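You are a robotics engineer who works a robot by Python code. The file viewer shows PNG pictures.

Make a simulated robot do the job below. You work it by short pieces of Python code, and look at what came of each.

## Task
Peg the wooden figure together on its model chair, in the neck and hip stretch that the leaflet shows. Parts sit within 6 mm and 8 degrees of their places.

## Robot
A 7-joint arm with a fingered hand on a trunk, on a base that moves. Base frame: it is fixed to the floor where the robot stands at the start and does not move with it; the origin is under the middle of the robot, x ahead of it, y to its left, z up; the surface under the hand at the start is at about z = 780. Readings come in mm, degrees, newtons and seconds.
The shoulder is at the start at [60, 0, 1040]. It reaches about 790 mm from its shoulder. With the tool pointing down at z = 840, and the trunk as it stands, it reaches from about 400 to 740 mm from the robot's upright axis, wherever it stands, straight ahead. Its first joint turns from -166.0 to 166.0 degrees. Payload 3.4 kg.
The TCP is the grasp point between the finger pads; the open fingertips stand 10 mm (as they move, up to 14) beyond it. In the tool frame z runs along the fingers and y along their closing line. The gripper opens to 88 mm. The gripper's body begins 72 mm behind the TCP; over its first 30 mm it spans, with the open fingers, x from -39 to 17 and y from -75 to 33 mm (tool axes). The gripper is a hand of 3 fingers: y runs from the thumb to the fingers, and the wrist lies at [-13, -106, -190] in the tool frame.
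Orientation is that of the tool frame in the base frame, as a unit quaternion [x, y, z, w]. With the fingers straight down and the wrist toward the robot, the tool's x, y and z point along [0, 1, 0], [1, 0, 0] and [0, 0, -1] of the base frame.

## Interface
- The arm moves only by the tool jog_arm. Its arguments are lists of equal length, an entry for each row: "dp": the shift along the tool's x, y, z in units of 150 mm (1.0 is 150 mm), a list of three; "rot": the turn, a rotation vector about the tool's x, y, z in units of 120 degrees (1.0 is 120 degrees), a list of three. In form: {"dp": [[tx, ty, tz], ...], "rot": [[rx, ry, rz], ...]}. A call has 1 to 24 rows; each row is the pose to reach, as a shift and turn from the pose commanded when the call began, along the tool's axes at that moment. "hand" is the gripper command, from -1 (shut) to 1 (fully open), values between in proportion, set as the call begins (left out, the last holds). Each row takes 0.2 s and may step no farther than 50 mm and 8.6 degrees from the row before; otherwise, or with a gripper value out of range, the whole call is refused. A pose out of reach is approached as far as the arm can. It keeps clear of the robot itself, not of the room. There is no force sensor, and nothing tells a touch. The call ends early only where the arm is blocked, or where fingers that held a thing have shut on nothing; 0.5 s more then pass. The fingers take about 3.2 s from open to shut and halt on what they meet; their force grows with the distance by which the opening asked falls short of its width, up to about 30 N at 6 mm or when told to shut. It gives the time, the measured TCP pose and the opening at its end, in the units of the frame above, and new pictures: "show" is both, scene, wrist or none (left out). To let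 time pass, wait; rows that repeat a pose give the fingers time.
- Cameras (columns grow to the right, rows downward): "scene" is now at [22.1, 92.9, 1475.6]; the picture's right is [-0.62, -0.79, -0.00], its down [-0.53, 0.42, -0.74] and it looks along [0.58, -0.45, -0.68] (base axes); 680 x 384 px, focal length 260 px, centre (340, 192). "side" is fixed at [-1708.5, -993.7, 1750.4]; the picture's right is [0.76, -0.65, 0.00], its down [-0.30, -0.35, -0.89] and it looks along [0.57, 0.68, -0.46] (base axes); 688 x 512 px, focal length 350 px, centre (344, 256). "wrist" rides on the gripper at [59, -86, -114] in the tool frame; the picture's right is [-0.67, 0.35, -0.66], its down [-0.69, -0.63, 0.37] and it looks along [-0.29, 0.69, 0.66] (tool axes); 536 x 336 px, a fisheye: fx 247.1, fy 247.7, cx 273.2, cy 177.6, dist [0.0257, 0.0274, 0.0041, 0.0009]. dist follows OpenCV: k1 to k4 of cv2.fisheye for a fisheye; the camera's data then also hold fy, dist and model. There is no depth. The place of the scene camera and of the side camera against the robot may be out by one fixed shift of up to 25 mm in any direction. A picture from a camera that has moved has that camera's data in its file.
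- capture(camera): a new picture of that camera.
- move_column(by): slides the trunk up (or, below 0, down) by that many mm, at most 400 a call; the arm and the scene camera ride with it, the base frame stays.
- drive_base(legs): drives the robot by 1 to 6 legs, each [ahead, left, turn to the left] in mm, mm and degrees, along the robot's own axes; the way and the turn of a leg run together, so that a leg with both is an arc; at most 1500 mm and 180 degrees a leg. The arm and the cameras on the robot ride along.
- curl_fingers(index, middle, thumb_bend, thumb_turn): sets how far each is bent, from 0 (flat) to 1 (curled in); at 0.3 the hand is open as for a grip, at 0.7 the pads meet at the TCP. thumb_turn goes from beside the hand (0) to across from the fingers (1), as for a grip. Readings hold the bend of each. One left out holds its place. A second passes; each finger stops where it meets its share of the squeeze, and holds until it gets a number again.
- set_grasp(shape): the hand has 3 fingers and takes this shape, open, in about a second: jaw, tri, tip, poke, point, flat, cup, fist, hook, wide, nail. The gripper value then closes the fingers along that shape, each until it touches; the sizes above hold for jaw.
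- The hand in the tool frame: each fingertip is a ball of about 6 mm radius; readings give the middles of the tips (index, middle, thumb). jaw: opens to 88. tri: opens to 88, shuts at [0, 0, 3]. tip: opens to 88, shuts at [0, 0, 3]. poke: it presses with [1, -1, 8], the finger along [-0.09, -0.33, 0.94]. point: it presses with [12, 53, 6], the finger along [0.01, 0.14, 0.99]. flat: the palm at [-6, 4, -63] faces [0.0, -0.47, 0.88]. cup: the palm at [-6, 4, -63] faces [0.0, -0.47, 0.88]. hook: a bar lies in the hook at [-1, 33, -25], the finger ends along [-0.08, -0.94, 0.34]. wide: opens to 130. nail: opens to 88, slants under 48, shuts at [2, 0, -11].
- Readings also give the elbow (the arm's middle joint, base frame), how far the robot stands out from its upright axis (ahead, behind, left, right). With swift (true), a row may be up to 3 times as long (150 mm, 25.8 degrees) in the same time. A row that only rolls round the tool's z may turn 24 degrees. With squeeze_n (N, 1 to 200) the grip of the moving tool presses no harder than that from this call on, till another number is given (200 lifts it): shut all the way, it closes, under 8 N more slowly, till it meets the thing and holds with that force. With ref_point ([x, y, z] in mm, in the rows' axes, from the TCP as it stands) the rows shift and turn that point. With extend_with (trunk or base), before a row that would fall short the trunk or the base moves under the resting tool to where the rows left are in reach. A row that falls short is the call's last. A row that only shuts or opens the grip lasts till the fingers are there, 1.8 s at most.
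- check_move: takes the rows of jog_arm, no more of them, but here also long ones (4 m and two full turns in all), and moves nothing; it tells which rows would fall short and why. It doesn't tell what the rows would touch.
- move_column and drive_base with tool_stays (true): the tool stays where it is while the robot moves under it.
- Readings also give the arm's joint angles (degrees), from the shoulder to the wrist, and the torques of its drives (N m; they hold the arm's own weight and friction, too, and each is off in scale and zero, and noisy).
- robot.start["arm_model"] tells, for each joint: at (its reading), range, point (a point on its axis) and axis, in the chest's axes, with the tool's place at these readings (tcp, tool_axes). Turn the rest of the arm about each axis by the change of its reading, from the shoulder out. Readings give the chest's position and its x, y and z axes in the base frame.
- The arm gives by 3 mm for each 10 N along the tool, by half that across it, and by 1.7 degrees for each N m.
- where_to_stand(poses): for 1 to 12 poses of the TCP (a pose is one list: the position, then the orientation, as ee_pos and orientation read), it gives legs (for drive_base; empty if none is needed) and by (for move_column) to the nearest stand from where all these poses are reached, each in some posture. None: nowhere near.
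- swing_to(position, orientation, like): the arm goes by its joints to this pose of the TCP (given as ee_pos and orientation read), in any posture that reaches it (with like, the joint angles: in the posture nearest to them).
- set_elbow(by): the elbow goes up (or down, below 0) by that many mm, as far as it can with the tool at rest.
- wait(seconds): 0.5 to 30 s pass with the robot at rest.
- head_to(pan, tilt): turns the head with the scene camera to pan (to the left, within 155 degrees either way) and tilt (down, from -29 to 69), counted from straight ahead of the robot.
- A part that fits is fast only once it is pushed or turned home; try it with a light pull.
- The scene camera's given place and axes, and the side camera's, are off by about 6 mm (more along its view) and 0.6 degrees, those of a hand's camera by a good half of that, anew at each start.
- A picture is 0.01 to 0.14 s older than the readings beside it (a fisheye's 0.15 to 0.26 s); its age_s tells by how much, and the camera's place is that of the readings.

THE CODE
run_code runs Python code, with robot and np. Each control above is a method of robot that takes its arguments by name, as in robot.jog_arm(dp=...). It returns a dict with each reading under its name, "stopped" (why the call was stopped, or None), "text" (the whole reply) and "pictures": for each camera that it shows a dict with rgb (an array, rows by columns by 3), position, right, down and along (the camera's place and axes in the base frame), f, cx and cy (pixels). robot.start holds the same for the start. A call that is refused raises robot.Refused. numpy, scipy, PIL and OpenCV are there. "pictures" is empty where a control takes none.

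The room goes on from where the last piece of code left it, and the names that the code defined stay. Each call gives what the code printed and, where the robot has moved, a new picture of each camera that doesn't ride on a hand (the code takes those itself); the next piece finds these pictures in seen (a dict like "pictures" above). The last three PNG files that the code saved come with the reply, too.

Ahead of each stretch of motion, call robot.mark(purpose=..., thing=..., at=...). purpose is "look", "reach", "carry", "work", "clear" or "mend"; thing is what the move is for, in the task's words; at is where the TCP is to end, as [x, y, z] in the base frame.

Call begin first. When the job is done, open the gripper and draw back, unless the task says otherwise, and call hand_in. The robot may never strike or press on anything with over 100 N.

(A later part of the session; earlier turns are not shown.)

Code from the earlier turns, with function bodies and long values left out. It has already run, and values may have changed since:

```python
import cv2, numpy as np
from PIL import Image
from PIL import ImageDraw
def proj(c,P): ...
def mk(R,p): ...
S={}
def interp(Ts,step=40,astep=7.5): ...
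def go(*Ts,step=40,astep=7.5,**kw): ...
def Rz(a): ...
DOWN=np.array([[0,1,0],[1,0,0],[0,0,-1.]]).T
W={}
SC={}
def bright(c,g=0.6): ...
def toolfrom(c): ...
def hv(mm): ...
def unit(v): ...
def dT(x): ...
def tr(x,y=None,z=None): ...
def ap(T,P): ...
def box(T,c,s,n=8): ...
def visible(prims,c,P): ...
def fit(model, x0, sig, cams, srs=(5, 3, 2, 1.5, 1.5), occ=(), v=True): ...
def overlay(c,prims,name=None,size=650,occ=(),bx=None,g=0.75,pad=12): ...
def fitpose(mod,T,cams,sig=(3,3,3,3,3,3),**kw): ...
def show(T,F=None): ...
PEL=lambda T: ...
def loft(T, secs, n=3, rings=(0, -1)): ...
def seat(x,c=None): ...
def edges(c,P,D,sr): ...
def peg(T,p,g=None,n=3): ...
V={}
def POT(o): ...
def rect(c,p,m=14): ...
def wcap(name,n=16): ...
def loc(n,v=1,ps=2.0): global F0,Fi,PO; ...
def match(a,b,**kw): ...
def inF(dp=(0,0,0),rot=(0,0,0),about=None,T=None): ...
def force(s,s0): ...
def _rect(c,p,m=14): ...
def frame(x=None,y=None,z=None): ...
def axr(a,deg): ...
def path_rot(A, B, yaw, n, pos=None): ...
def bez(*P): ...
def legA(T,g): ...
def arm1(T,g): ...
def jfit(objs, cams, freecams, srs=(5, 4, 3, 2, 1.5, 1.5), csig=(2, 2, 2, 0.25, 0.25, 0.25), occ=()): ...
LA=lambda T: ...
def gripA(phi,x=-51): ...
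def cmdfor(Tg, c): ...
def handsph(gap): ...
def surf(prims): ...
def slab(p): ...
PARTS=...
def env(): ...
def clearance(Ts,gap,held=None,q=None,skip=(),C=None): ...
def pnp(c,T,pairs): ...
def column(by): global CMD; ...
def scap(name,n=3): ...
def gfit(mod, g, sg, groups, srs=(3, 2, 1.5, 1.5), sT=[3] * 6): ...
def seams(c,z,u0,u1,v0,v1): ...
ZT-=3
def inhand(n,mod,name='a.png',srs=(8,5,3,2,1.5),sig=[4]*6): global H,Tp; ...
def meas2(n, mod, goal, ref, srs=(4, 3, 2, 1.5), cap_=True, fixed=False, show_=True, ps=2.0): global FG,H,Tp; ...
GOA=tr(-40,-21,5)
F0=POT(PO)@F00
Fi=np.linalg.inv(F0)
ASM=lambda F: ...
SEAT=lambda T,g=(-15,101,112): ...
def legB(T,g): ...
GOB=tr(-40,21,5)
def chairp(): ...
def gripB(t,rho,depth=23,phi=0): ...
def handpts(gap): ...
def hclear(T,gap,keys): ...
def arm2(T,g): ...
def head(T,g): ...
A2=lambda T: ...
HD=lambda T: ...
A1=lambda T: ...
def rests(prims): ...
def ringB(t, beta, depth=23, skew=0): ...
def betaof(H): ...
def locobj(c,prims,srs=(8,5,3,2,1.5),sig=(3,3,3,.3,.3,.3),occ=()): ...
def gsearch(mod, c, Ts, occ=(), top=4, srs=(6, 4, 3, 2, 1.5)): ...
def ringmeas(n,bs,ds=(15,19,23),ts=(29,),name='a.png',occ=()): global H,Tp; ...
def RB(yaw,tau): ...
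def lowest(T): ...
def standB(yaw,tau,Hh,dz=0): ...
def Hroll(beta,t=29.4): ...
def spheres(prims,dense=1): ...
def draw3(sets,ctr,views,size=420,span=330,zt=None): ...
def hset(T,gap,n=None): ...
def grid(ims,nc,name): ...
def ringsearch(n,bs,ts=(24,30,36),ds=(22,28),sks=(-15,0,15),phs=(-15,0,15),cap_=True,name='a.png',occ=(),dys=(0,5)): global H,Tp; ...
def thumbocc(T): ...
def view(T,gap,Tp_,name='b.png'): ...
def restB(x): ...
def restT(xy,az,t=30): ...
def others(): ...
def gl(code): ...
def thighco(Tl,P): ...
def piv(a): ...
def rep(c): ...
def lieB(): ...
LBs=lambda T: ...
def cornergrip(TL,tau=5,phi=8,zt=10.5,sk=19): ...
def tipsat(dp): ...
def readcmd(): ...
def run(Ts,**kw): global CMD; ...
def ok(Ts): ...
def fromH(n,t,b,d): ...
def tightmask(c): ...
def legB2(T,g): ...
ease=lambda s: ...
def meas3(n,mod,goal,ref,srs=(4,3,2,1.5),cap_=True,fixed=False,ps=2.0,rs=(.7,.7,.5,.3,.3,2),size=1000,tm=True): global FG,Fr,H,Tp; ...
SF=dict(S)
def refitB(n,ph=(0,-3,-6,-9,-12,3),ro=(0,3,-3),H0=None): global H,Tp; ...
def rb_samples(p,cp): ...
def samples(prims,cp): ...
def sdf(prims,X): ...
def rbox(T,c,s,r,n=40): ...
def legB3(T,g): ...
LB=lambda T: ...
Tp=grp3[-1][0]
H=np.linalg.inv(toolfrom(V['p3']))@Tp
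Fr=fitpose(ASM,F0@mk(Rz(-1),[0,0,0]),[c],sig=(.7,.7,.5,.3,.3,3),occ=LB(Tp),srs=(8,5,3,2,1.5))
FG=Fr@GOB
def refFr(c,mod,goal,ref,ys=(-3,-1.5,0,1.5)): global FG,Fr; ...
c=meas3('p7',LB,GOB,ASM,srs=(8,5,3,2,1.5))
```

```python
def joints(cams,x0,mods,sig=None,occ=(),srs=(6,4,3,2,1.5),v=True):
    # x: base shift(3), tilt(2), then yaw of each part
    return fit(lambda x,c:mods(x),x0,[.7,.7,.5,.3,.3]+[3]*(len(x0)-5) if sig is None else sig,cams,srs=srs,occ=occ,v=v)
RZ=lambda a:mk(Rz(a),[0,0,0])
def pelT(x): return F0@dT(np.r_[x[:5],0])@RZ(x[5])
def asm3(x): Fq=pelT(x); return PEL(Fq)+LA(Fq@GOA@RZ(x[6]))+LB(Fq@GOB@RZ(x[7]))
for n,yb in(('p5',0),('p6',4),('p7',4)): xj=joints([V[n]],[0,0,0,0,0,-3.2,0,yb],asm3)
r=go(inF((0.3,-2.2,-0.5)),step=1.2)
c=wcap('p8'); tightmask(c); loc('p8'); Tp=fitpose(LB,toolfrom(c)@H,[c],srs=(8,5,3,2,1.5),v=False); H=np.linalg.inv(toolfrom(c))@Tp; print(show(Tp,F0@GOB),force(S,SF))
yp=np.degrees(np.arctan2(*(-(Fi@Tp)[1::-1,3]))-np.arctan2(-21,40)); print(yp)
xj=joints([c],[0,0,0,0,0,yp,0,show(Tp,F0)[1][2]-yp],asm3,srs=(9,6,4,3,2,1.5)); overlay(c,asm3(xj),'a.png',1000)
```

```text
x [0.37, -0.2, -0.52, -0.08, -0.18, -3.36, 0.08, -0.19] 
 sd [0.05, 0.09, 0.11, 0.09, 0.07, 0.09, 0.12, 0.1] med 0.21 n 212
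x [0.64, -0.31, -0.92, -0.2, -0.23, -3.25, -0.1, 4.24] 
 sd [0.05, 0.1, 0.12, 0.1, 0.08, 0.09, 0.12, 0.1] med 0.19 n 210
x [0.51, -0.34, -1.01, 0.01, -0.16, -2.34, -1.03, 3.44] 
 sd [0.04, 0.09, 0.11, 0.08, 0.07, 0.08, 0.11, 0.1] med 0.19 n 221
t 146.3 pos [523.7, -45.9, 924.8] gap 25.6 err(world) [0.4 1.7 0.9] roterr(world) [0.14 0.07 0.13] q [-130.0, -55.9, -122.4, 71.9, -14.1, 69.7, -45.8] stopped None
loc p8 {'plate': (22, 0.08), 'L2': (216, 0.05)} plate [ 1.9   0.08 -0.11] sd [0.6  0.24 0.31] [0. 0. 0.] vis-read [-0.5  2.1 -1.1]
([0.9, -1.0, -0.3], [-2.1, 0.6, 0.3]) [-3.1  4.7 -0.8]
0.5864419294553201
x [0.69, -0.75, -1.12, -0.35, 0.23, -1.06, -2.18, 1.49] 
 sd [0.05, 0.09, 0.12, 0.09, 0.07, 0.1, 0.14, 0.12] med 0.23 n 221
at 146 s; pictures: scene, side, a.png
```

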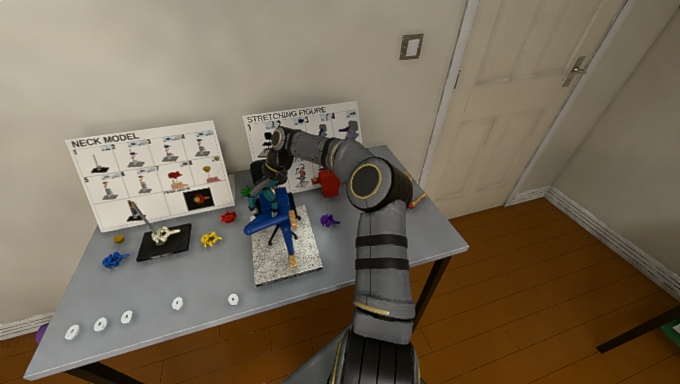

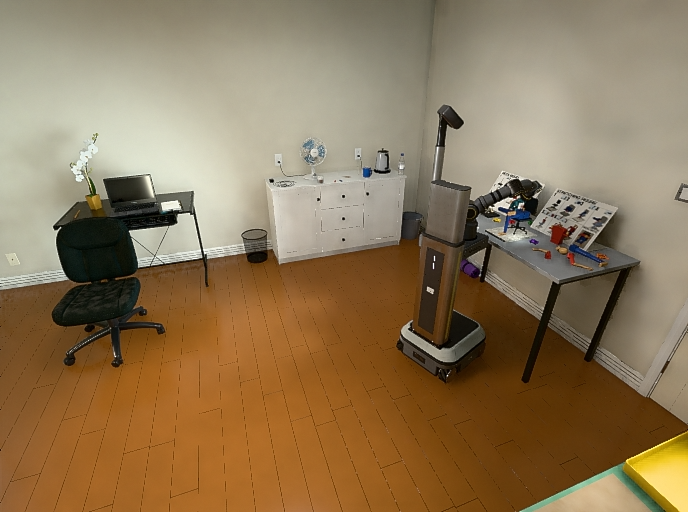

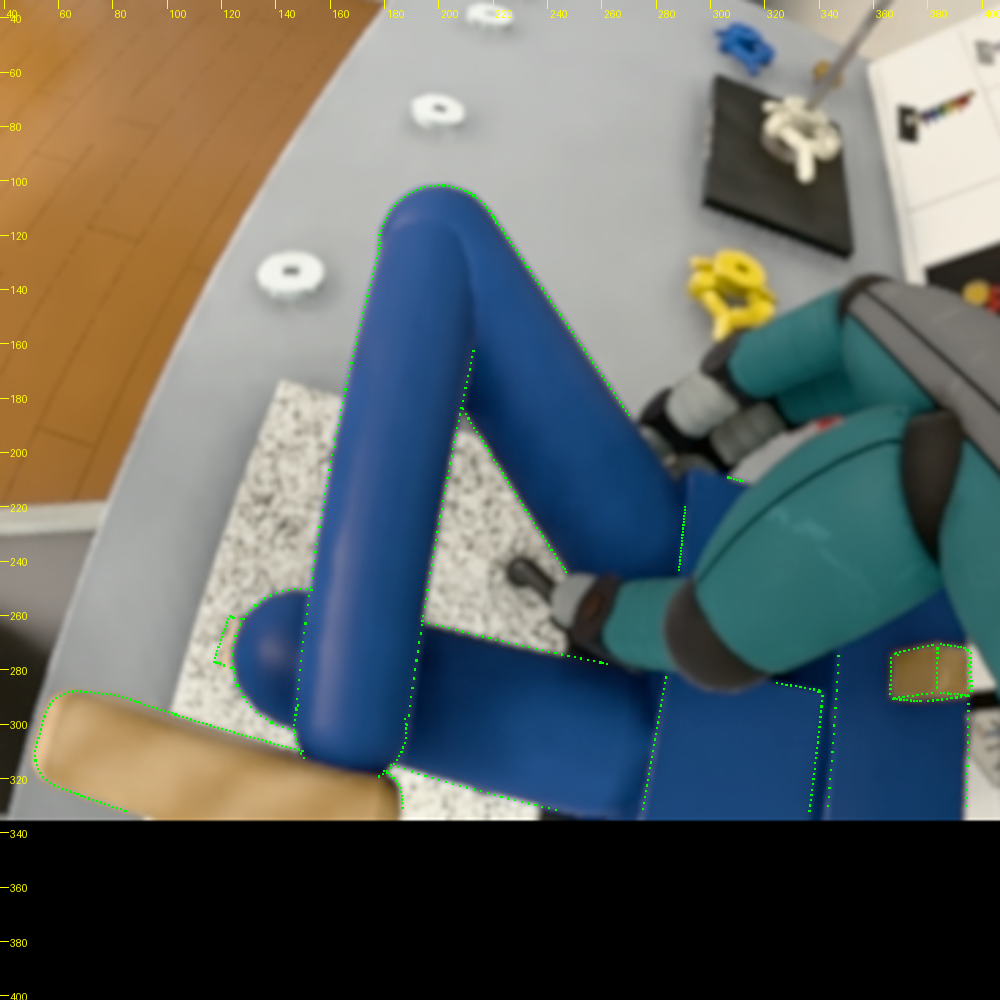

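```python
XJ=xj.copy()
PARTS['legB']=lambda:LB(F0@GOB)
tc=np.array([617,-324,835.]); cams={}
for n in ['w0','w1','w2','w3','w4','w5','w6','w7','sl1','sl2','sl3','wa','s4']:
    if n in globals() and isinstance(globals()[n],dict): cams[n]=globals()[n]
cams.update(V); cams.update({'W'+k:v for k,v in W.items()}); cams.update({'S'+k:v for k,v in SC.items()})
for n,c in cams.items():
    u=proj(c,tc); d=np.linalg.norm(tc-c['position']); hh,ww=c['rgb'].shape[:2]
    if 0<u[0]<ww and 0<u[1]<hh: print(n,np.round(u),round(d),np.round(c['position']),end=' | ')
```

```text
w0 [263. 171.] 557 [ 231. -190. 1213.] | w1 [122. 251.] 250 [ 546. -297. 1073.] | w2 [299. 214.] 369 [ 437. -101. 1068.] | w3 [355. 276.] 456 [ 452.   33. 1066.] | w7 [331. 263.] 412 [ 514.   -3. 1072.] | sl1 [324.  68.] 769 [  13.   95. 1062.] | sl2 [322.  24.] 747 [ 13.  96. 962.] | sl3 [326. 120.] 827 [  13.   96. 1212.] | wa [92.  7.] 310 [ 503. -123. 1042.] | s4 [329. 183.] 966 [  13.   95. 1462.] | w8 [335. 262.] 403 [ 516.   -6. 1061.] | w9 [336. 264.] 398 [ 517.   -7. 1054.] | w10 [334. 266.] 396 [ 515.   -3. 1043.] | w11 [336. 265.] 393 [ 516.   -2. 1037.] | w12 [335. 265.] 393 [ 516.   -3. 1038.] | w13 [335. 265.] 394 [ 516.   -3. 1039.] | w14 [334. 265.] 395 [ 516.   -3. 1042.] | w15 [327. 267.] 402 [ 516.   -2. 1054.] | w16 [333. 268.] 395 [ 514.   -3. 1041.] | w17 [336. 268.] 391 [ 512.   -4. 1033.] | w18 [336. 267.] 392 [ 514.   -4. 1036.] | w19 [299. 268.] 444 [ 479.   10. 1093.] | a1 [92.  7.] 310 [ 503. -123. 1042.] | a6 [336.   1.] 435 [ 405.  -99. 1140.] | f5 [530.  41.] 848 [285. 395. 532.] | g6 [232.  12.] 341 [ 593. -113. 1102.] | g7 [236.   6.] 331 [ 593. -112. 1088.] | rb4 [466. 112.] 427 [ 218. -427.  946.] | rb5 [395.  25.] 407 [ 245. -443.  949.] | rb6 [366.  35.] 420 [ 214. -417.  911.]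 | rb7 [373.  49.] 434 [ 206. -443.  908.] | rb8 [373.  48.] 433 [ 207. -443.  906.] | rb9 [359.  60.] 435 [ 209. -437.  937.] | rb9b [359.  60.] 435 [ 209. -437.  937.] | Ww0 [263. 171.] 557 [ 231. -190. 1213.] | Ww1 [122. 251.] 250 [ 546. -297. 1073.] | Ww2 [299. 214.] 369 [ 437. -101. 1068.] | Ww3 [355. 276.] 456 [ 452.   33. 1066.] | Ww7 [331. 263.] 412 [ 514.   -3. 1072.] | Ss0 [330. 186.] 968 [  22.   95. 1473.] | Ss1 [329. 183.] 966 [  13.   95. 1462.] | Ss3 [329. 183.] 966 [  13.   95. 1462.] | Ss4 [329. 183.] 966 [  13.   95. 1462.] | Ss9 [329. 183.] 966 [  13.   95. 1462.] | Sa2 [329. 183.] 966 [  13.   95. 1462.] | Sf0 [329. 183.] 966 [  13.   95. 1462.] | Slow1 [324.  68.] 769 [  13.   95. 1062.] | Slow2 [322.  24.] 747 [ 13.  96. 962.] | Slow3 [326. 120.] 827 [  13.   96. 1212.] | Sg1 [329. 183.] 966 [  13.   95. 1462.] | Sz1 [329. 183.] 966 [  13.   95. 1462.] | Sp1 [329. 183.] 966 [  13.   95. 1462.] |
at 146 s; pictures: none, as the robot has not moved
```

```python
def vw(c,ctr,R=85,size=560,up=(0,0,1),g=0.7,prims=None,occ=()):
    # upright pinhole view of a place
    w=unit(ctr-c['position']); D=np.linalg.norm(ctr-c['position']); r=unit(np.cross(w,up)); d=np.cross(w,r); s=(np.arange(size)-size/2)*2*R/size
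    Pq=ctr+s[None,:,None]*r+s[:,None,None]*d; uv=proj(c,Pq.reshape(-1,3)).reshape(size,size,2).astype(np.float32)
    im=Image.fromarray(cv2.remap(bright(c,g)['rgb'],uv[...,0],uv[...,1],cv2.INTER_CUBIC)); dr=ImageDraw.Draw(im)
    for k in range(-int(R//20)*20,int(R),20):
        X=size/2+k*size/2/R; dr.line([X,0,X,6],fill=(255,255,0)); dr.text((X,6),str(k),fill=(255,255,0)); dr.line([0,X,6,X],fill=(255,255,0)); dr.text((8,X-5),str(k),fill=(255,255,0))
    if prims:
        Q,_=samples([p[:-1]+(p[-1]*3,) for p in prims],c['position']); Q=Q[visible(list(prims)+list(occ),c,Q)]-c['position']; Q=Q/(Q@w)[:,None]*D
        for q in Q: X,Y=size/2+(q@r)*size/2/R,size/2+(q@d)*size/2/R; dr.rectangle([X-.6,Y-.6,X+.6,Y+.6],fill=(0,255,0))
    return im
TV=['Ww0','Ww1','Ww2','sl1','sl2','a1','rb9','rb7','rb4']
grid([vw(cams[n],tc,size=480) for n in TV],3,'a.png')
```

```text
at 146 s; pictures: a.png
```

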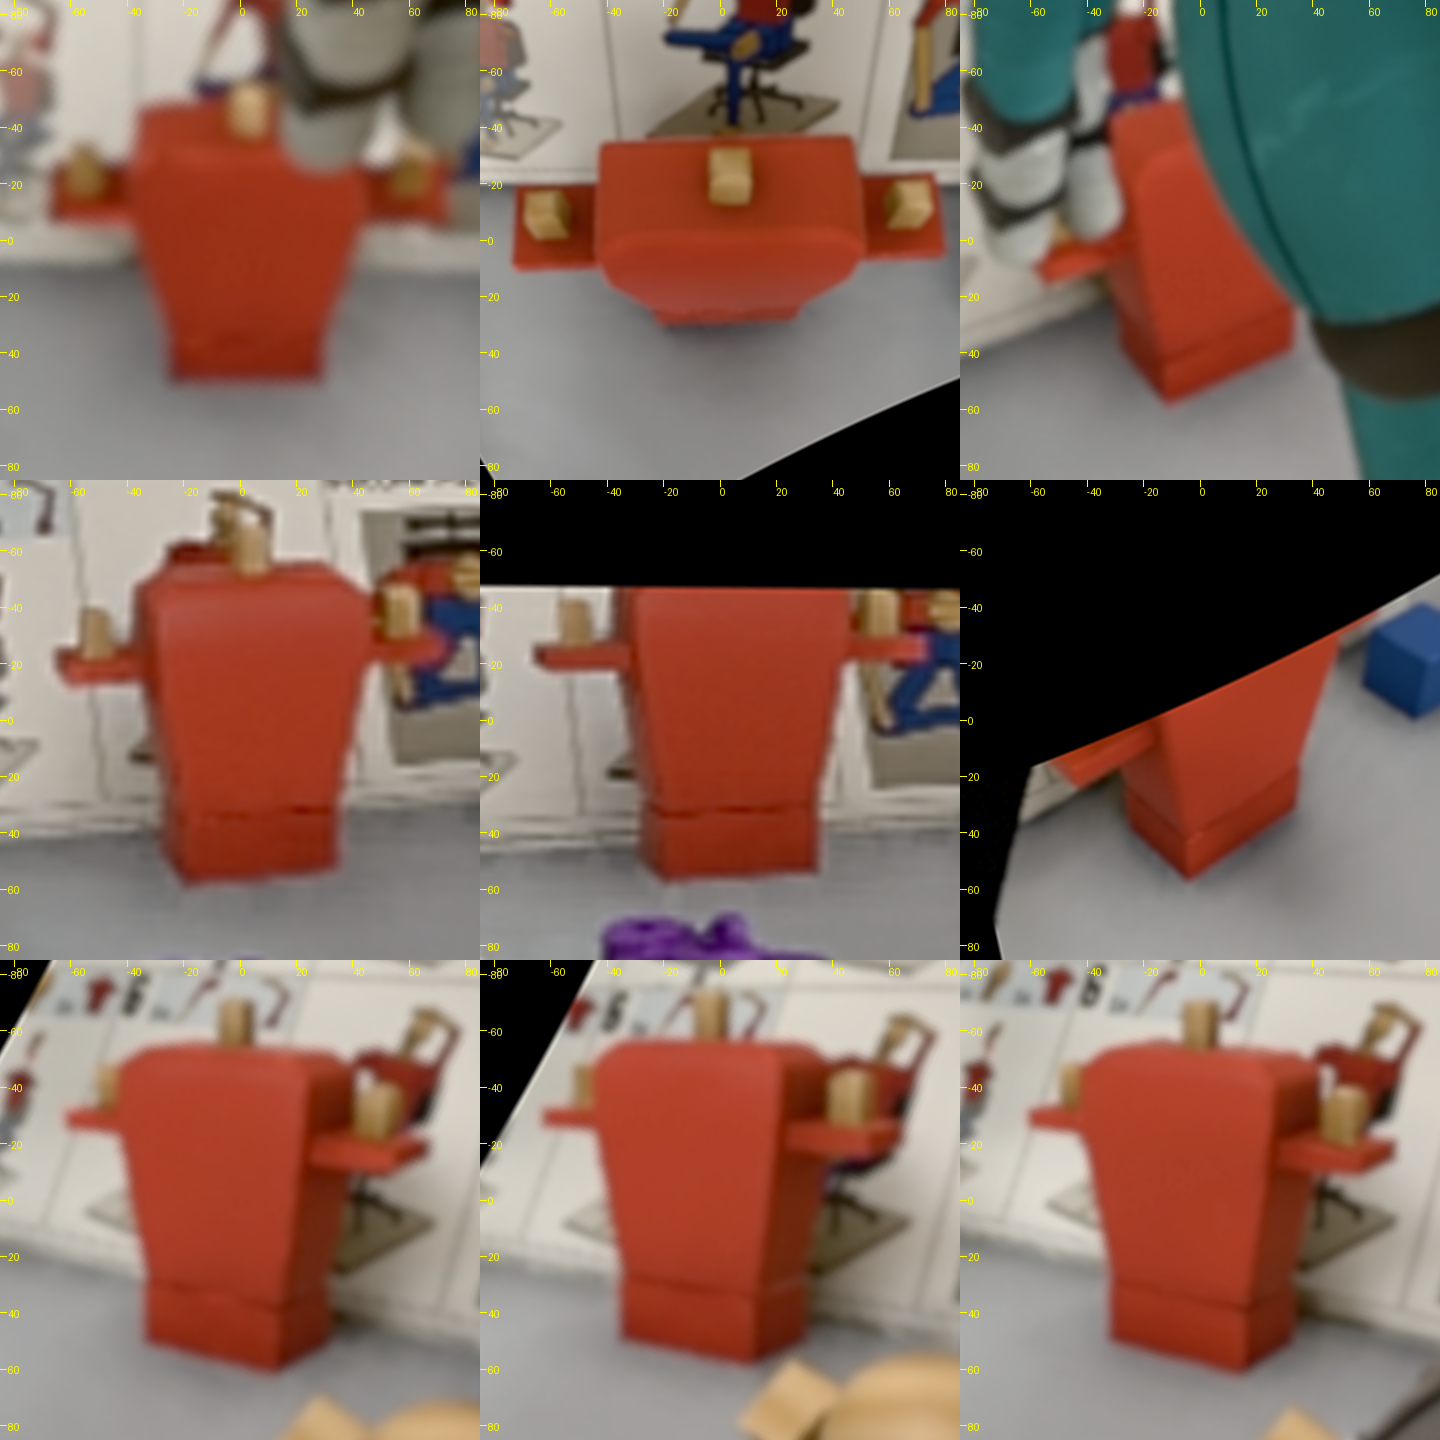

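```python
def enh(im):
    a=np.array(im).astype(float); r=a[...,0]; l=np.clip((r-120)*3.2,0,255); return Image.fromarray(np.stack([l,np.clip((a[...,1]-25)*4,0,255),np.clip((a[...,2]-5)*4,0,255)],2).astype(np.uint8))
ims=[vw(cams['Ww1'],tc+[0,0,30],size=700,R=75),vw(cams['rb9'],tc+[0,0,10],size=700,R=75)]
grid(ims+[enh(i) for i in ims],2,'a.png')
grid([vw(cams[n],tc,size=450) for n in ['Ww2','Ww3','w19','g6','g7','a6']],3,'b.png')
```

```text
at 146 s; pictures: a.png, b.png
```

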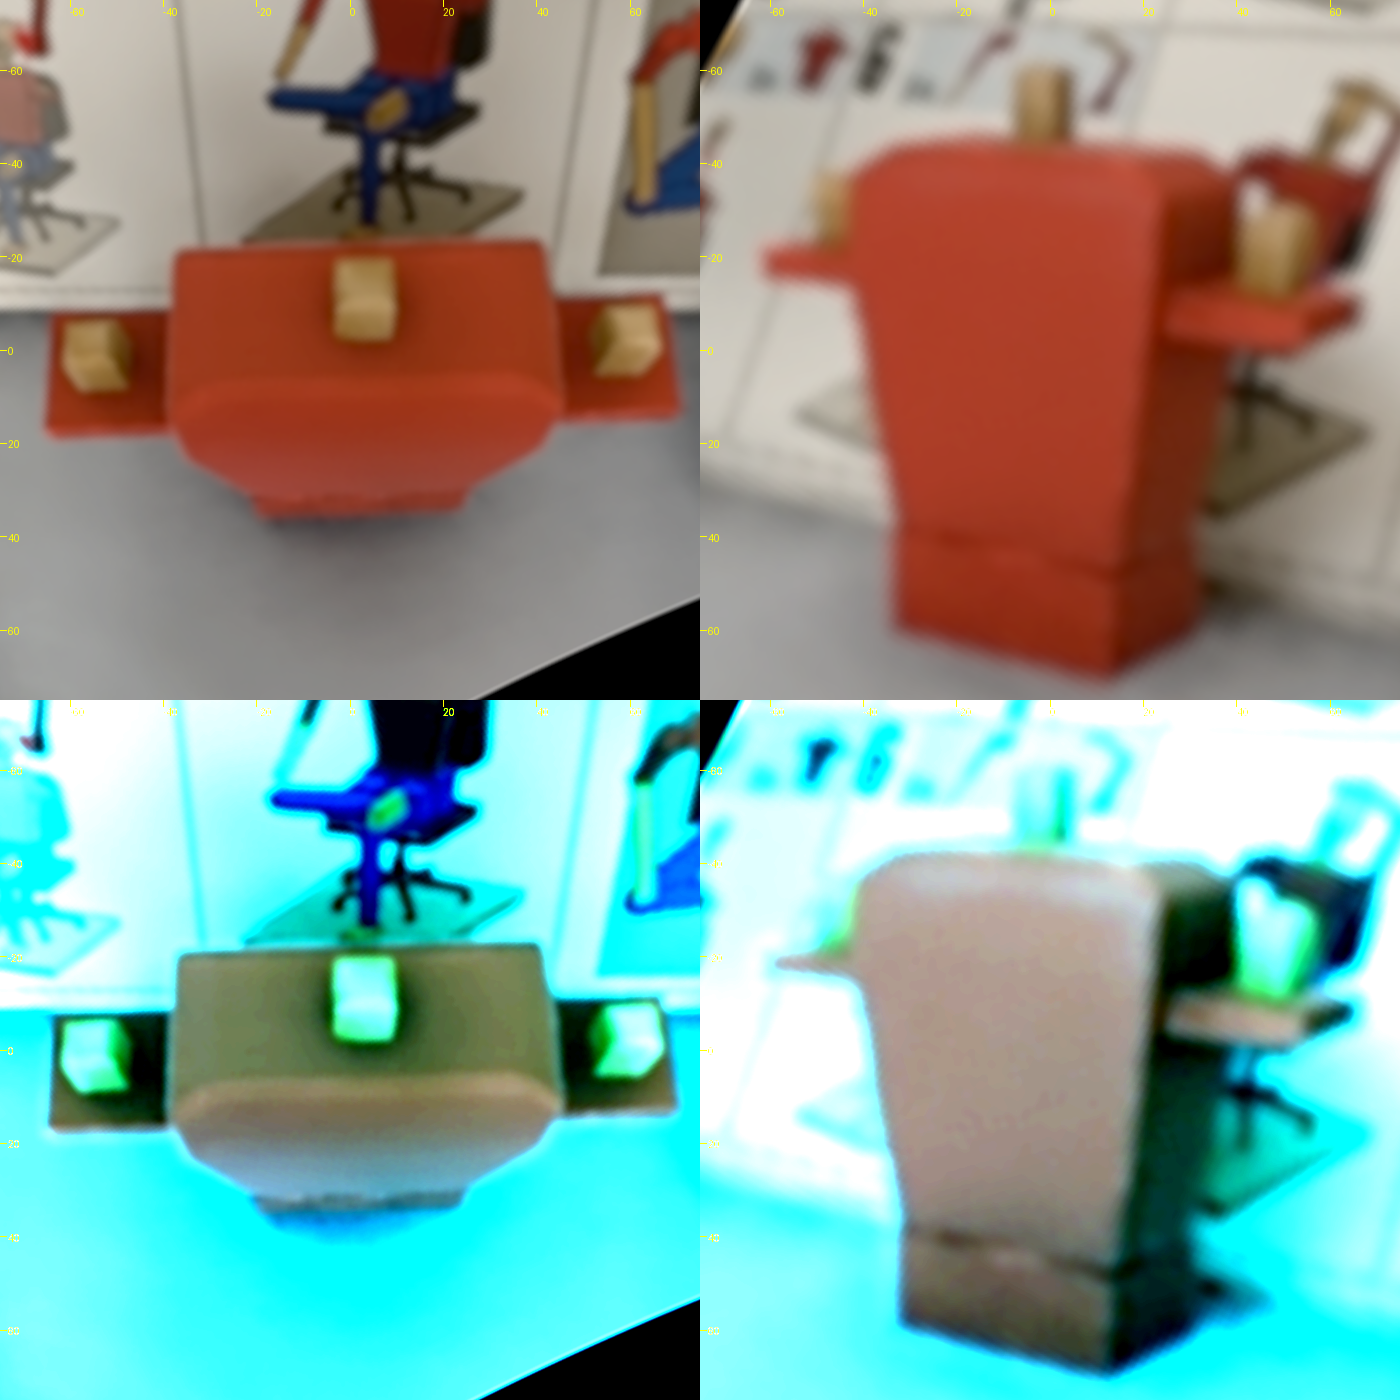

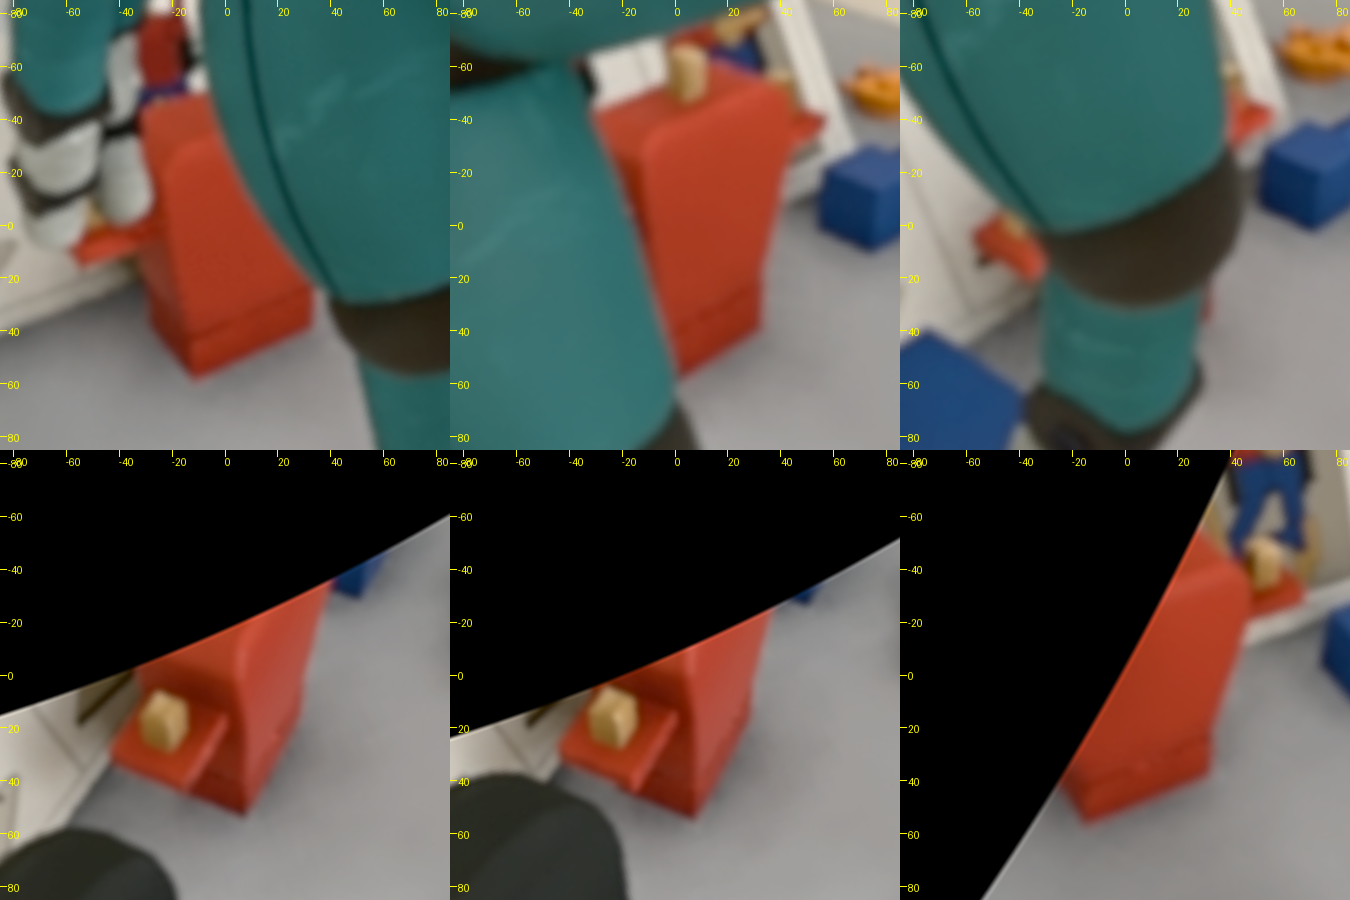

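```python
def tpeg(T,p,n=3):
    return loft(T@tr(p),[(0,-5,5,-5,5),(11.5,-5,5,-5,5),(15,-4,4,-4,4)],n)
def torso(T,g):
    bx,by,bz,x0,x1,b0,b1,h,rc,sx,sy,sz,st,nx,ny,px,py1,py2,so=g
    an=np.radians([-10,25,57,90]); half=[(b0,bz)]+[(b1-rc+rc*np.cos(a),h-rc+rc*np.sin(a)) for a in an]; pr=half+[(-y,z) for y,z in half[::-1]]; m=len(pr)
    Vx=ap(T,np.array([[x,y,z] for x in(x0,x1) for y,z in pr])); long_=[0,4,8]
    E1=np.array([(k*m+i,k*m+i+1) for k in(0,1) for i in long_]); E2=np.array([(k*m+i,k*m+i+1) for k in(0,1) for i in range(m-1) if i not in long_])
    return [box(T,[0,0,bz/2],[bx,by,bz],8),('poly',Vx,E1,16),('poly',Vx,E2,2)]+[box(T,[so,s*(sy+30)/2,sz-st/2],[sx,sy-30,st],6) for s in(1,-1)]+[tpeg(T,[nx,ny,h]),tpeg(T,[px,py1,sz]),tpeg(T,[px,-py2,sz])]
gT=np.array([34,54,22,-17,17,26,38,108,12,26,66,84,5,0,0,0,54,54,0.])
TT=mk(Rz(-20),[617,-327,ZT])
for n in('rb9','rb7','rb4','rb6','rb5'):
    try: loc(n,ps=1e-3)
    except Exception as e: W.pop('_',None); print(n,e)
tv=[cams[n] for n in ['Ww0','Ww1','Ww2','Ww3','sl1','a1','g7','rb9','rb7','rb4','rb5','sl3']]
TT=fitpose(lambda T:torso(T,gT),TT,tv,sig=(5,5,0,0,0,5),srs=(6,4,3))
for srs in((4,3,3),(3,2,1.5,1.5)):
    gT,(TT,)=gfit(torso,gT,3,[[TT,tv]],srs=srs,sT=[3,3,1,0,0,3])
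grid([vw(c,tc,size=400,prims=torso(TT,gT)) for c in tv],4,'a.png')
```

```text
loc rb9 {'L1': (339, 0.06)} plate [ 1.9   0.08 -0.11] sd [0.7  0.67 0.68] [0. 0. 0.] vis-read [ 1.4 -1.7 -2.2]
loc rb7 {'L1': (254, 0.06)} plate [ 1.9   0.08 -0.11] sd [0.74 0.74 0.87] [0. 0. 0.] vis-read [ 0.8 -1.4 -3.2]
loc rb4 {'plate': (10, 0.26), 'L1': (129, 0.08)} plate [ 1.9   0.08 -0.11] sd [0.81 0.98 0.85] [0. 0. 0.] vis-read [-1.7 -0.1  0.4]
loc rb6 {'L1': (140, 0.06)} plate [ 1.9   0.08 -0.11] sd [0.86 1.02 1.08] [0. 0. 0.] vis-read [ 0.9  0.6 -1.9]
loc rb5 {'L1': (20, 0.11)} plate [ 1.9   0.08 -0.11] sd [1.63 1.61 1.53] [0. 0. 0.] vis-read [ 0.  -0.6 -0.5]
x [-3.6, -0.09, 0.0, 0.0, 0.0, 1.42] 
 sd [0.03, 0.03, 0.04] med 0.85 n 2503
[35.2, 57.0, 26.4, -17.7, 15.6, 29.7, 39.9, 107.6, 15.9, 26.0, 67.3, 82.4, 8.7, 0.4, 0.1, -0.0, 54.8, 54.9, -0.3]
([614.5, -326.1, 781.4], [0.0, 0.0, -18.8])
[35.8, 56.7, 26.6, -18.1, 15.1, 29.9, 39.6, 107.6, 16.2, 26.2, 67.3, 82.4, 8.4, -0.1, -0.1, -0.6, 54.7, 55.2, -0.7]
([615.2, -326.2, 781.2], [0.0, 0.0, -18.9])
at 146 s; pictures: a.png
```

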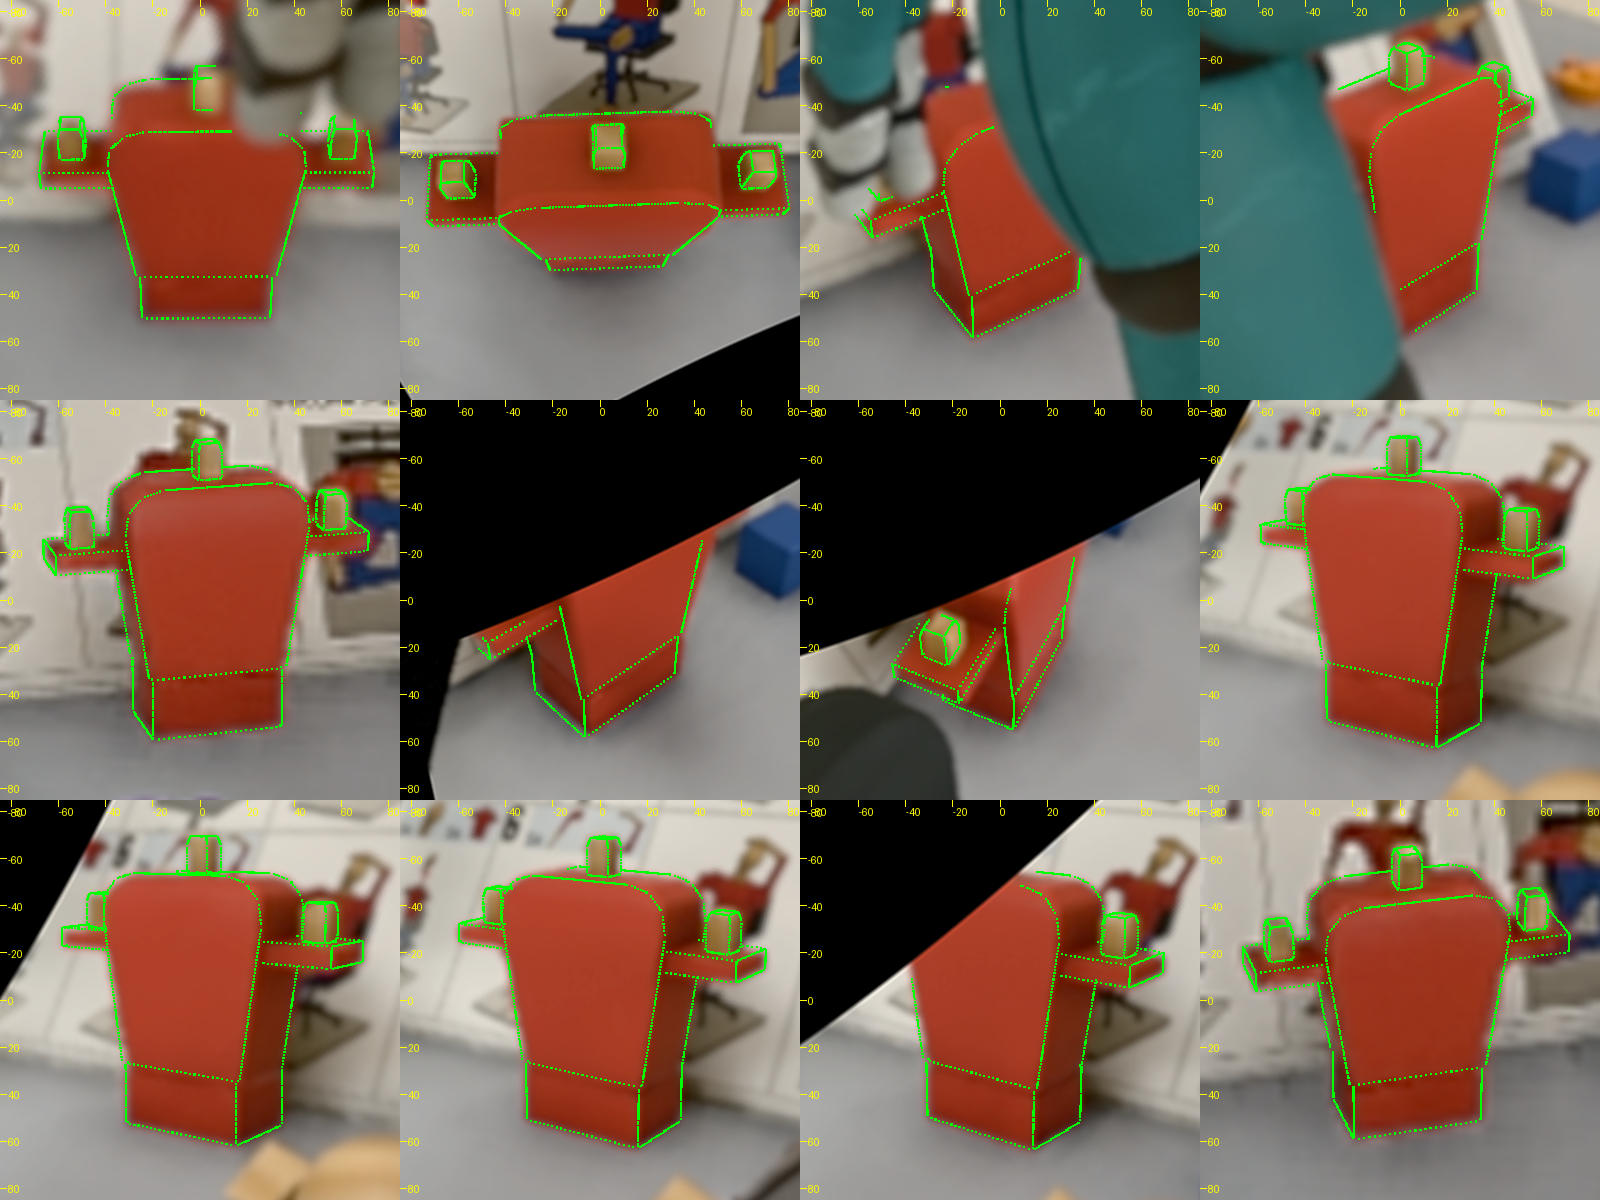

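```python
TO=lambda T:torso(T,gT); PARTS['torso']=lambda:TO(TT)
PARTS['legB']=lambda:LB(pelT(XJ)@GOB@RZ(XJ[7])); PARTS['legA']=lambda:LA(pelT(XJ)@GOA@RZ(XJ[6]))
print(hclear(toolfrom(V['p8']),37,['legA','legB','pelvis','chair']))
GT=mk(DOWN,[-1.5,0,92]); Tg=TT@GT
for gp in(36,52,60): print(gp,hclear(Tg,gp,['leaf','torso']),hclear(F0@tr(0,0,40)@GT,gp,['chair']))
T1=inF((-0.6,1.6,0)); T2=tr(0,0,38)@T1; Tpre=tr(0,0,42)@Tg
a=T2[:3,3]; b=Tpre[:3,3]; f_=bez(a,a+[0,-10,90],b+[-20,40,110],b)
yaw=np.degrees(np.arctan2(*Tpre[1::-1,0])-np.arctan2(*T2[1::-1,0]))
P0=[T1,T1,T1]+interp([T1,T2],14); P=path_rot(T2,Tpre,yaw,15,lambda s:f_(ease(s)))
q=clearance(P0[2:],37); clearance(P[::2],54,q=q); ok(P0+P)
```

```text
legA:-1(2) legB:0(2) pelvis:0(1) chair:2(1)
36 leaf:45(6) torso:0(2) chair:15(4)
52 leaf:40(4) torso:7(2) chair:12(4)
60 leaf:38(4) torso:10(11) chair:9(1)
0 [523 -46 924] [-130  -55 -122   73  -14   69  -46]  hand2-legA -3 | arm13-chair 56
1 [523 -46 937] [-130  -54 -122   72  -14   71  -45]  hand0-legB -2 | arm13-chair 67
2 [523 -46 949] [-130  -54 -121   71  -13   72  -45]  hand1-legB -1 | arm13-chair 77
3 [523 -46 962] [-130  -53 -121   69  -13   74  -44]  hand1-legB 5 | arm13-chair 88
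0 [524 -48 972] [-127  -50 -120   73  -11   70  -41]  hand1-legB 15 | arm13-chair 104
1 [528 -64 995] [-122  -44 -119   76   -9   66  -36]  hand1-pelvis 35 | arm13-chair 134
2 [ 539 -102 1012] [-120  -42 -121   74   -9   63  -33]  hand6-chair 24 | arm13-chair 157
3 [ 556 -159 1015] [-120  -44 -125   68  -11   62  -31]  hand6-chair -5 | arm13-chair 171
4 [ 576 -222 1002] [-123  -50 -130   58  -14   60  -28]  hand5-chair 39 | arm13-chair 176
5 [ 594 -276  976] [-126  -56 -135   49  -18   56  -25]  hand1-torso 60 | arm13-chair 172
6 [ 607 -310  943] [-129  -59 -140   47  -21   49  -18]  hand1-torso 29 | arm13-chair 158
7 [ 614 -326  915] [-131  -59 -147   51  -25   40   -6]  hand0-torso 17 | arm13-chair 134
every row is in reach
at 146 s; pictures: scene, side
```

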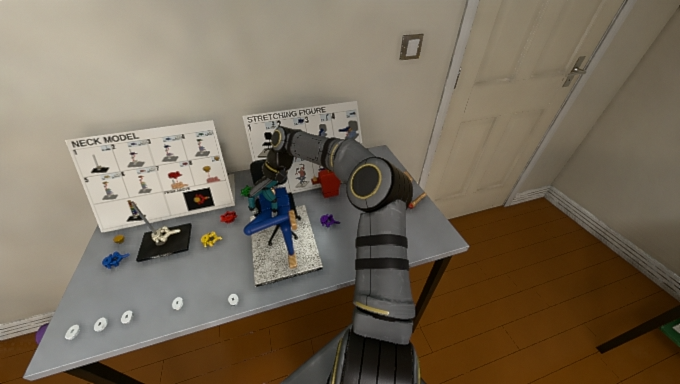

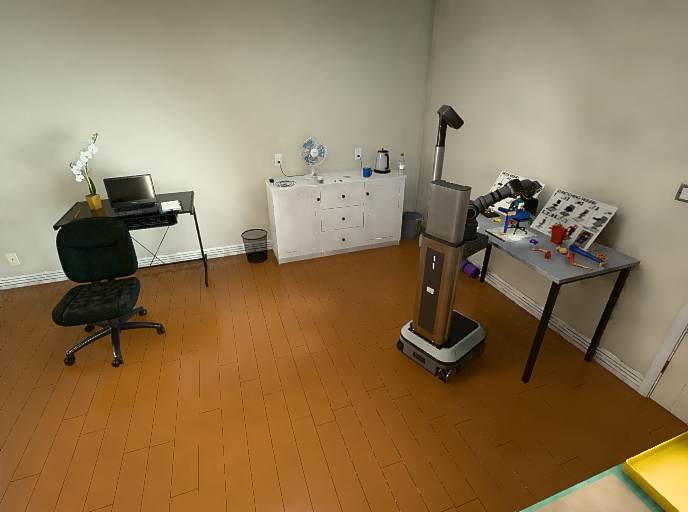

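```python
T1=inF((-0.6,2.0,0)); T1b=inF((-0.3,3.0,12)); T2=inF((0,4.5,38))
a=T2[:3,3]; f_=bez(a,a+[-5,0,70],ap(F0,[-40,-130,110]),b+[-10,10,90],b)
P0=[T1,T1,T1,T1b]+interp([T1b,T2],14); P=path_rot(T2,Tpre,yaw,15,lambda s:f_(ease(s)))
for T in P0[2:]: print(np.round(sdf(env()['legB'],ap(tr(0.2,0.6,0.3)@T,np.array([[5,25,3],[-9.4,25,3],[0,-25.5,2]])))-6,1))
clearance(P[::2],54); ok(P0+P)
robot.mark(purpose='clear',thing='crossed leg',at=T2[:3,3].round().tolist())
r=run(P0,hand=hv(38))
c=wcap('p9'); tightmask(c); loc('p9'); XJ=joints([c],XJ,asm3); overlay(c,asm3(XJ),'a.png',1000)
Tb=fitpose(LB,pelT(XJ)@GOB@RZ(XJ[7]),[c],occ=ASM(F0),v=False); print(show(Tb,pelT(XJ)@GOB))
```

```text
[1.6 1.1 3.8]
[-0.1  2.   6.1]
[ 4.3  2.7 13.7]
[13.2  8.1 23.1]
0 [524 -45 972] [-127  -49 -120   73  -11   70  -41]  hand1-legB 17 | arm13-chair 104
1 [521 -62 994] [-121  -43 -118   79   -9   64  -37]  hand1-legB 36 | arm13-chair 137
2 [ 520 -106 1007] [-115  -40 -119   80   -7   61  -35]  hand1-pelvis 36 | arm13-chair 165
3 [ 531 -170 1009] [-113  -41 -123   75   -9   59  -33]  hand6-chair 16 | arm13-chair 183
4 [ 555 -237  997] [-118  -48 -129   63  -13   58  -31]  hand5-chair 56 | arm13-chair 191
5 [ 584 -289  975] [-124  -56 -135   50  -17   56  -27]  hand1-torso 59 | arm13-chair 185
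6 [ 606 -317  944] [-129  -60 -140   45  -20   50  -19]  hand1-torso 30 | arm13-chair 164
7 [ 614 -326  915] [-131  -59 -147   51  -25   40   -6]  hand0-torso 17 | arm13-chair 134
every row is in reach
t 148.1 pos [525.0, -43.2, 962.4] gap 39.5 err(world) [0.1 0.3 0.5] roterr(world) [0.13 0.09 0.09] q [-130.4, -53.3, -120.3, 68.7, -13.4, 74.5, -43.7] stopped None
loc p9 {'plate': (41, 0.08), 'L2': (201, 0.07)} plate [ 1.63  0.3  -0.09] sd [0.8  0.63 0.43] [0.74 0.42 0.15] vis-read [-0.4  1.1 -1.2]
x [0.98, -0.73, -0.24, -0.31, -1.39, 0.64, -3.93, -0.69] 
 sd [0.05, 0.12, 0.16, 0.1, 0.09, 0.13, 0.16, 0.15] med 0.32 n 245
([0.8, 0.1, 1.9], [-1.0, -1.5, -0.2])
at 148 s; pictures: scene, side, a.png
```

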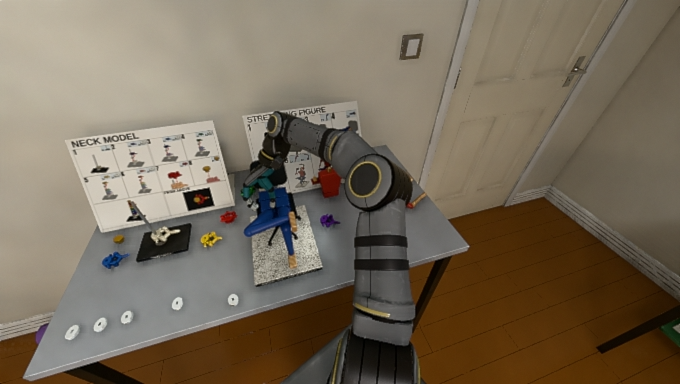

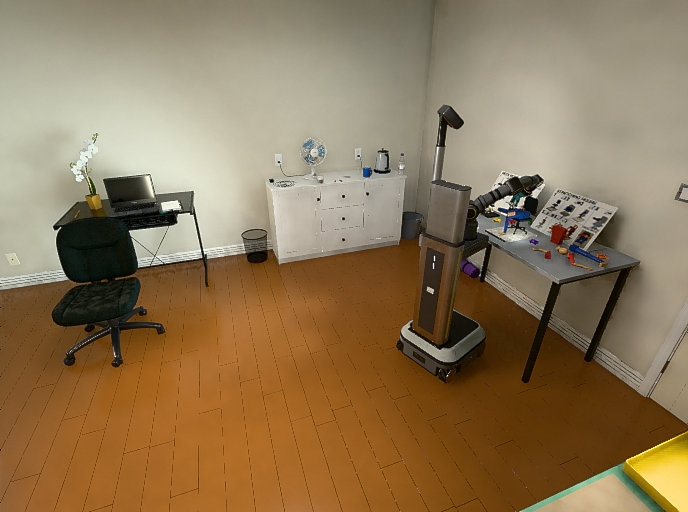

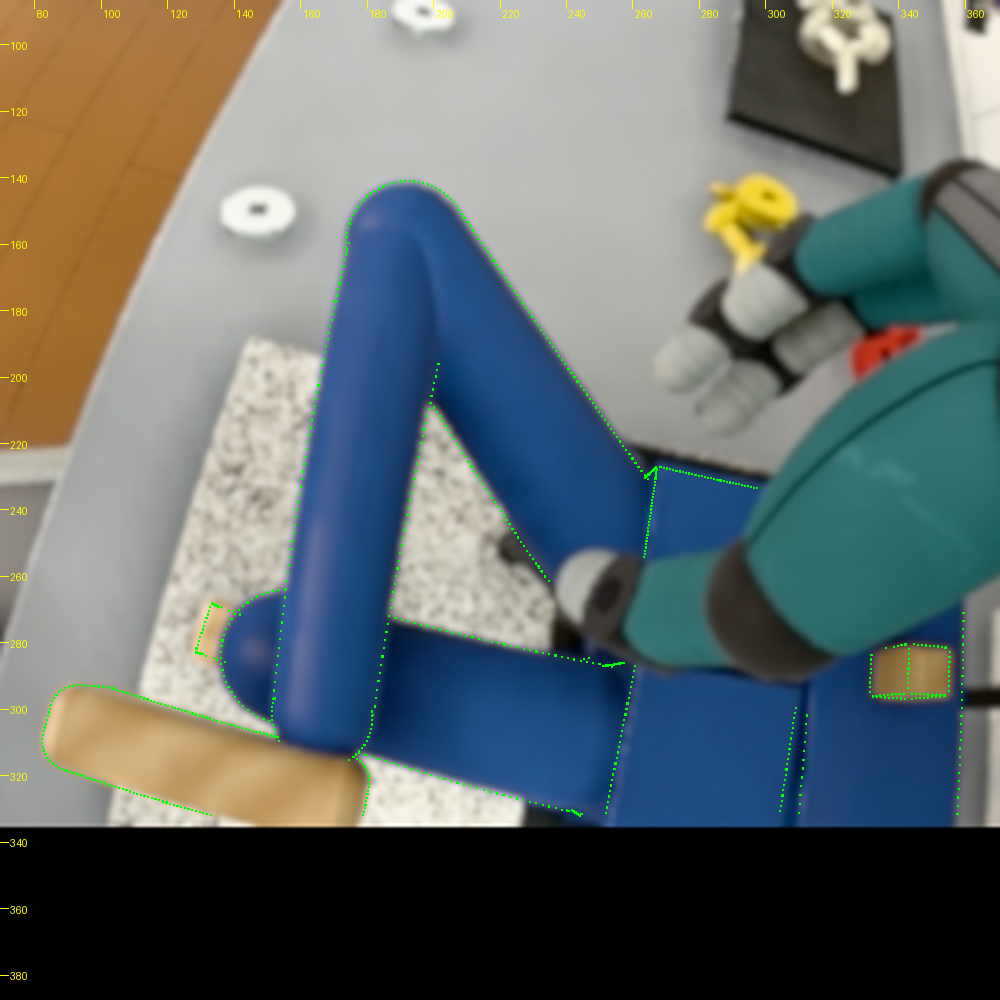

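```python
def asmfit(cs,x0=None,v=True):
    def md_(x,c):
        Fq=F0@dT(x[:6]); return PEL(Fq)+LA(Fq@GOA@dT(x[6:12]))+LB(Fq@GOB@dT(x[12:18]))
    x0=np.r_[0.5,0,-0.6,0,0,-1.5, 0,0,0,0,0,-1.8, 0,0,0.5,0,-2,1] if x0 is None else x0
    x=fit(md_,x0,[.7,.7,.7,.3,.3,2, .2,.2,.5,1,1,2, .2,.2,1.5,2,2,2],cs,srs=(4,3,2,1.5,1.5),v=False)
    print('pel',np.round(x[:6],1),'A',np.round(x[6:12],1),'B',np.round(x[12:],1)); return x,md_(x,None)
for n in('p5','p6','p7','p8','p9'): x,pr=asmfit([V[n]],None if n>'p6' else np.r_[0.5,0,-0.6,0,0,-3.3, 0,0,0,0,0,0, 0,0,0,0,0,0 if n=='p5' else 4])
overlay(V['p9'],pr,'a.png',1100,bx=(220,200,380,336))
```

```text
pel [ 0.5 -0.4 -0.5  0.1 -0.1 -3.1] A [ 0.2  0.   0.7 -0.3 -0.8 -0.3] B [-0.1  0.  -0.2 -1.1  0.4 -0.3]
pel [ 0.8 -0.4 -0.8 -0.  -0.2 -3. ] A [ 0.3 -0.   0.7 -0.  -0.7 -0.5] B [ 0.1 -0.1 -0.2 -0.9  0.4  4. ]
pel [ 0.4 -0.5 -0.7  0.  -0.3 -1.4] A [ 0.3  0.1  1.2 -0.6 -1.3 -2.3] B [-0.1 -0.1 -0.  -3.6  1.3  2.5]
pel [ 0.7 -0.7 -1.   0.  -0.2 -0.7] A [ 0.3  0.2  0.5  0.  -0.2 -2.6] B [-0.  -0.2  0.1 -2.5  1.1  1.1]
pel [ 1.1 -0.4 -0.8  0.3 -0.2 -1. ] A [ 0.2 -0.   0.   1.7 -0.3 -1.5] B [-0.1  0.1  1.  -3.8 -3.   1.9]
at 148 s; pictures: a.png
```

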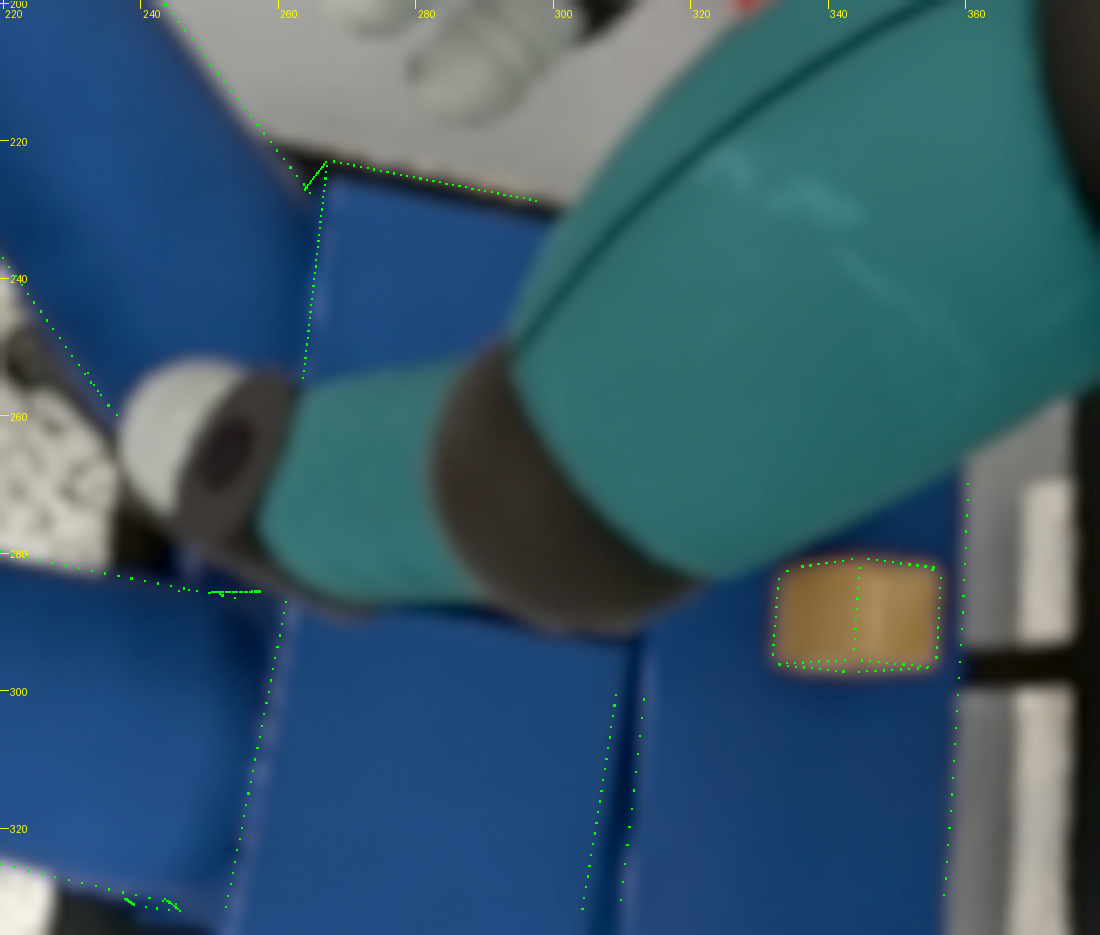

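```python
robot.mark(purpose='reach',thing='torso',at=Tg[:3,3].round().tolist())
r=run(P,hand=hv(56))
c=wcap('t1'); loc('t1'); TT=fitpose(TO,TT,[c],sig=(3,3,1,0,0,3),srs=(6,4,3,2)); print(show(TT)); 
grid([vw(c,ap(TT,[0,0,65]),size=750,R=85,prims=TO(TT)),vw(c,ap(TT,[0,0,65]),size=750,R=85)],2,'a.png')
```

```text
t 151.6 pos [615.4, -326.1, 914.7] gap 53.8 err(world) [ 1.6 -0.4 -0.5] roterr(world) [-0.07  0.09 -0.2 ] q [-125.1, -64.9, -128.8, 49.9, -46.9, 43.8, 2.0] stopped None
loc t1 {'plate': (12, 0.25), 'L1': (272, 0.09)} plate [ 1.63  0.3  -0.09] sd [0.24 0.35 0.16] [0. 0. 0.] vis-read [-0.2  2.5  0.7]
x [-1.8, 1.35, 2.27, 0.0, 0.0, -1.07] 
 sd [0.08, 0.04, 0.17, 0.08] med 0.45 n 210
([613.9, -324.3, 783.4], [0.0, 0.0, -20.0])
at 152 s; pictures: scene, side, a.png
```

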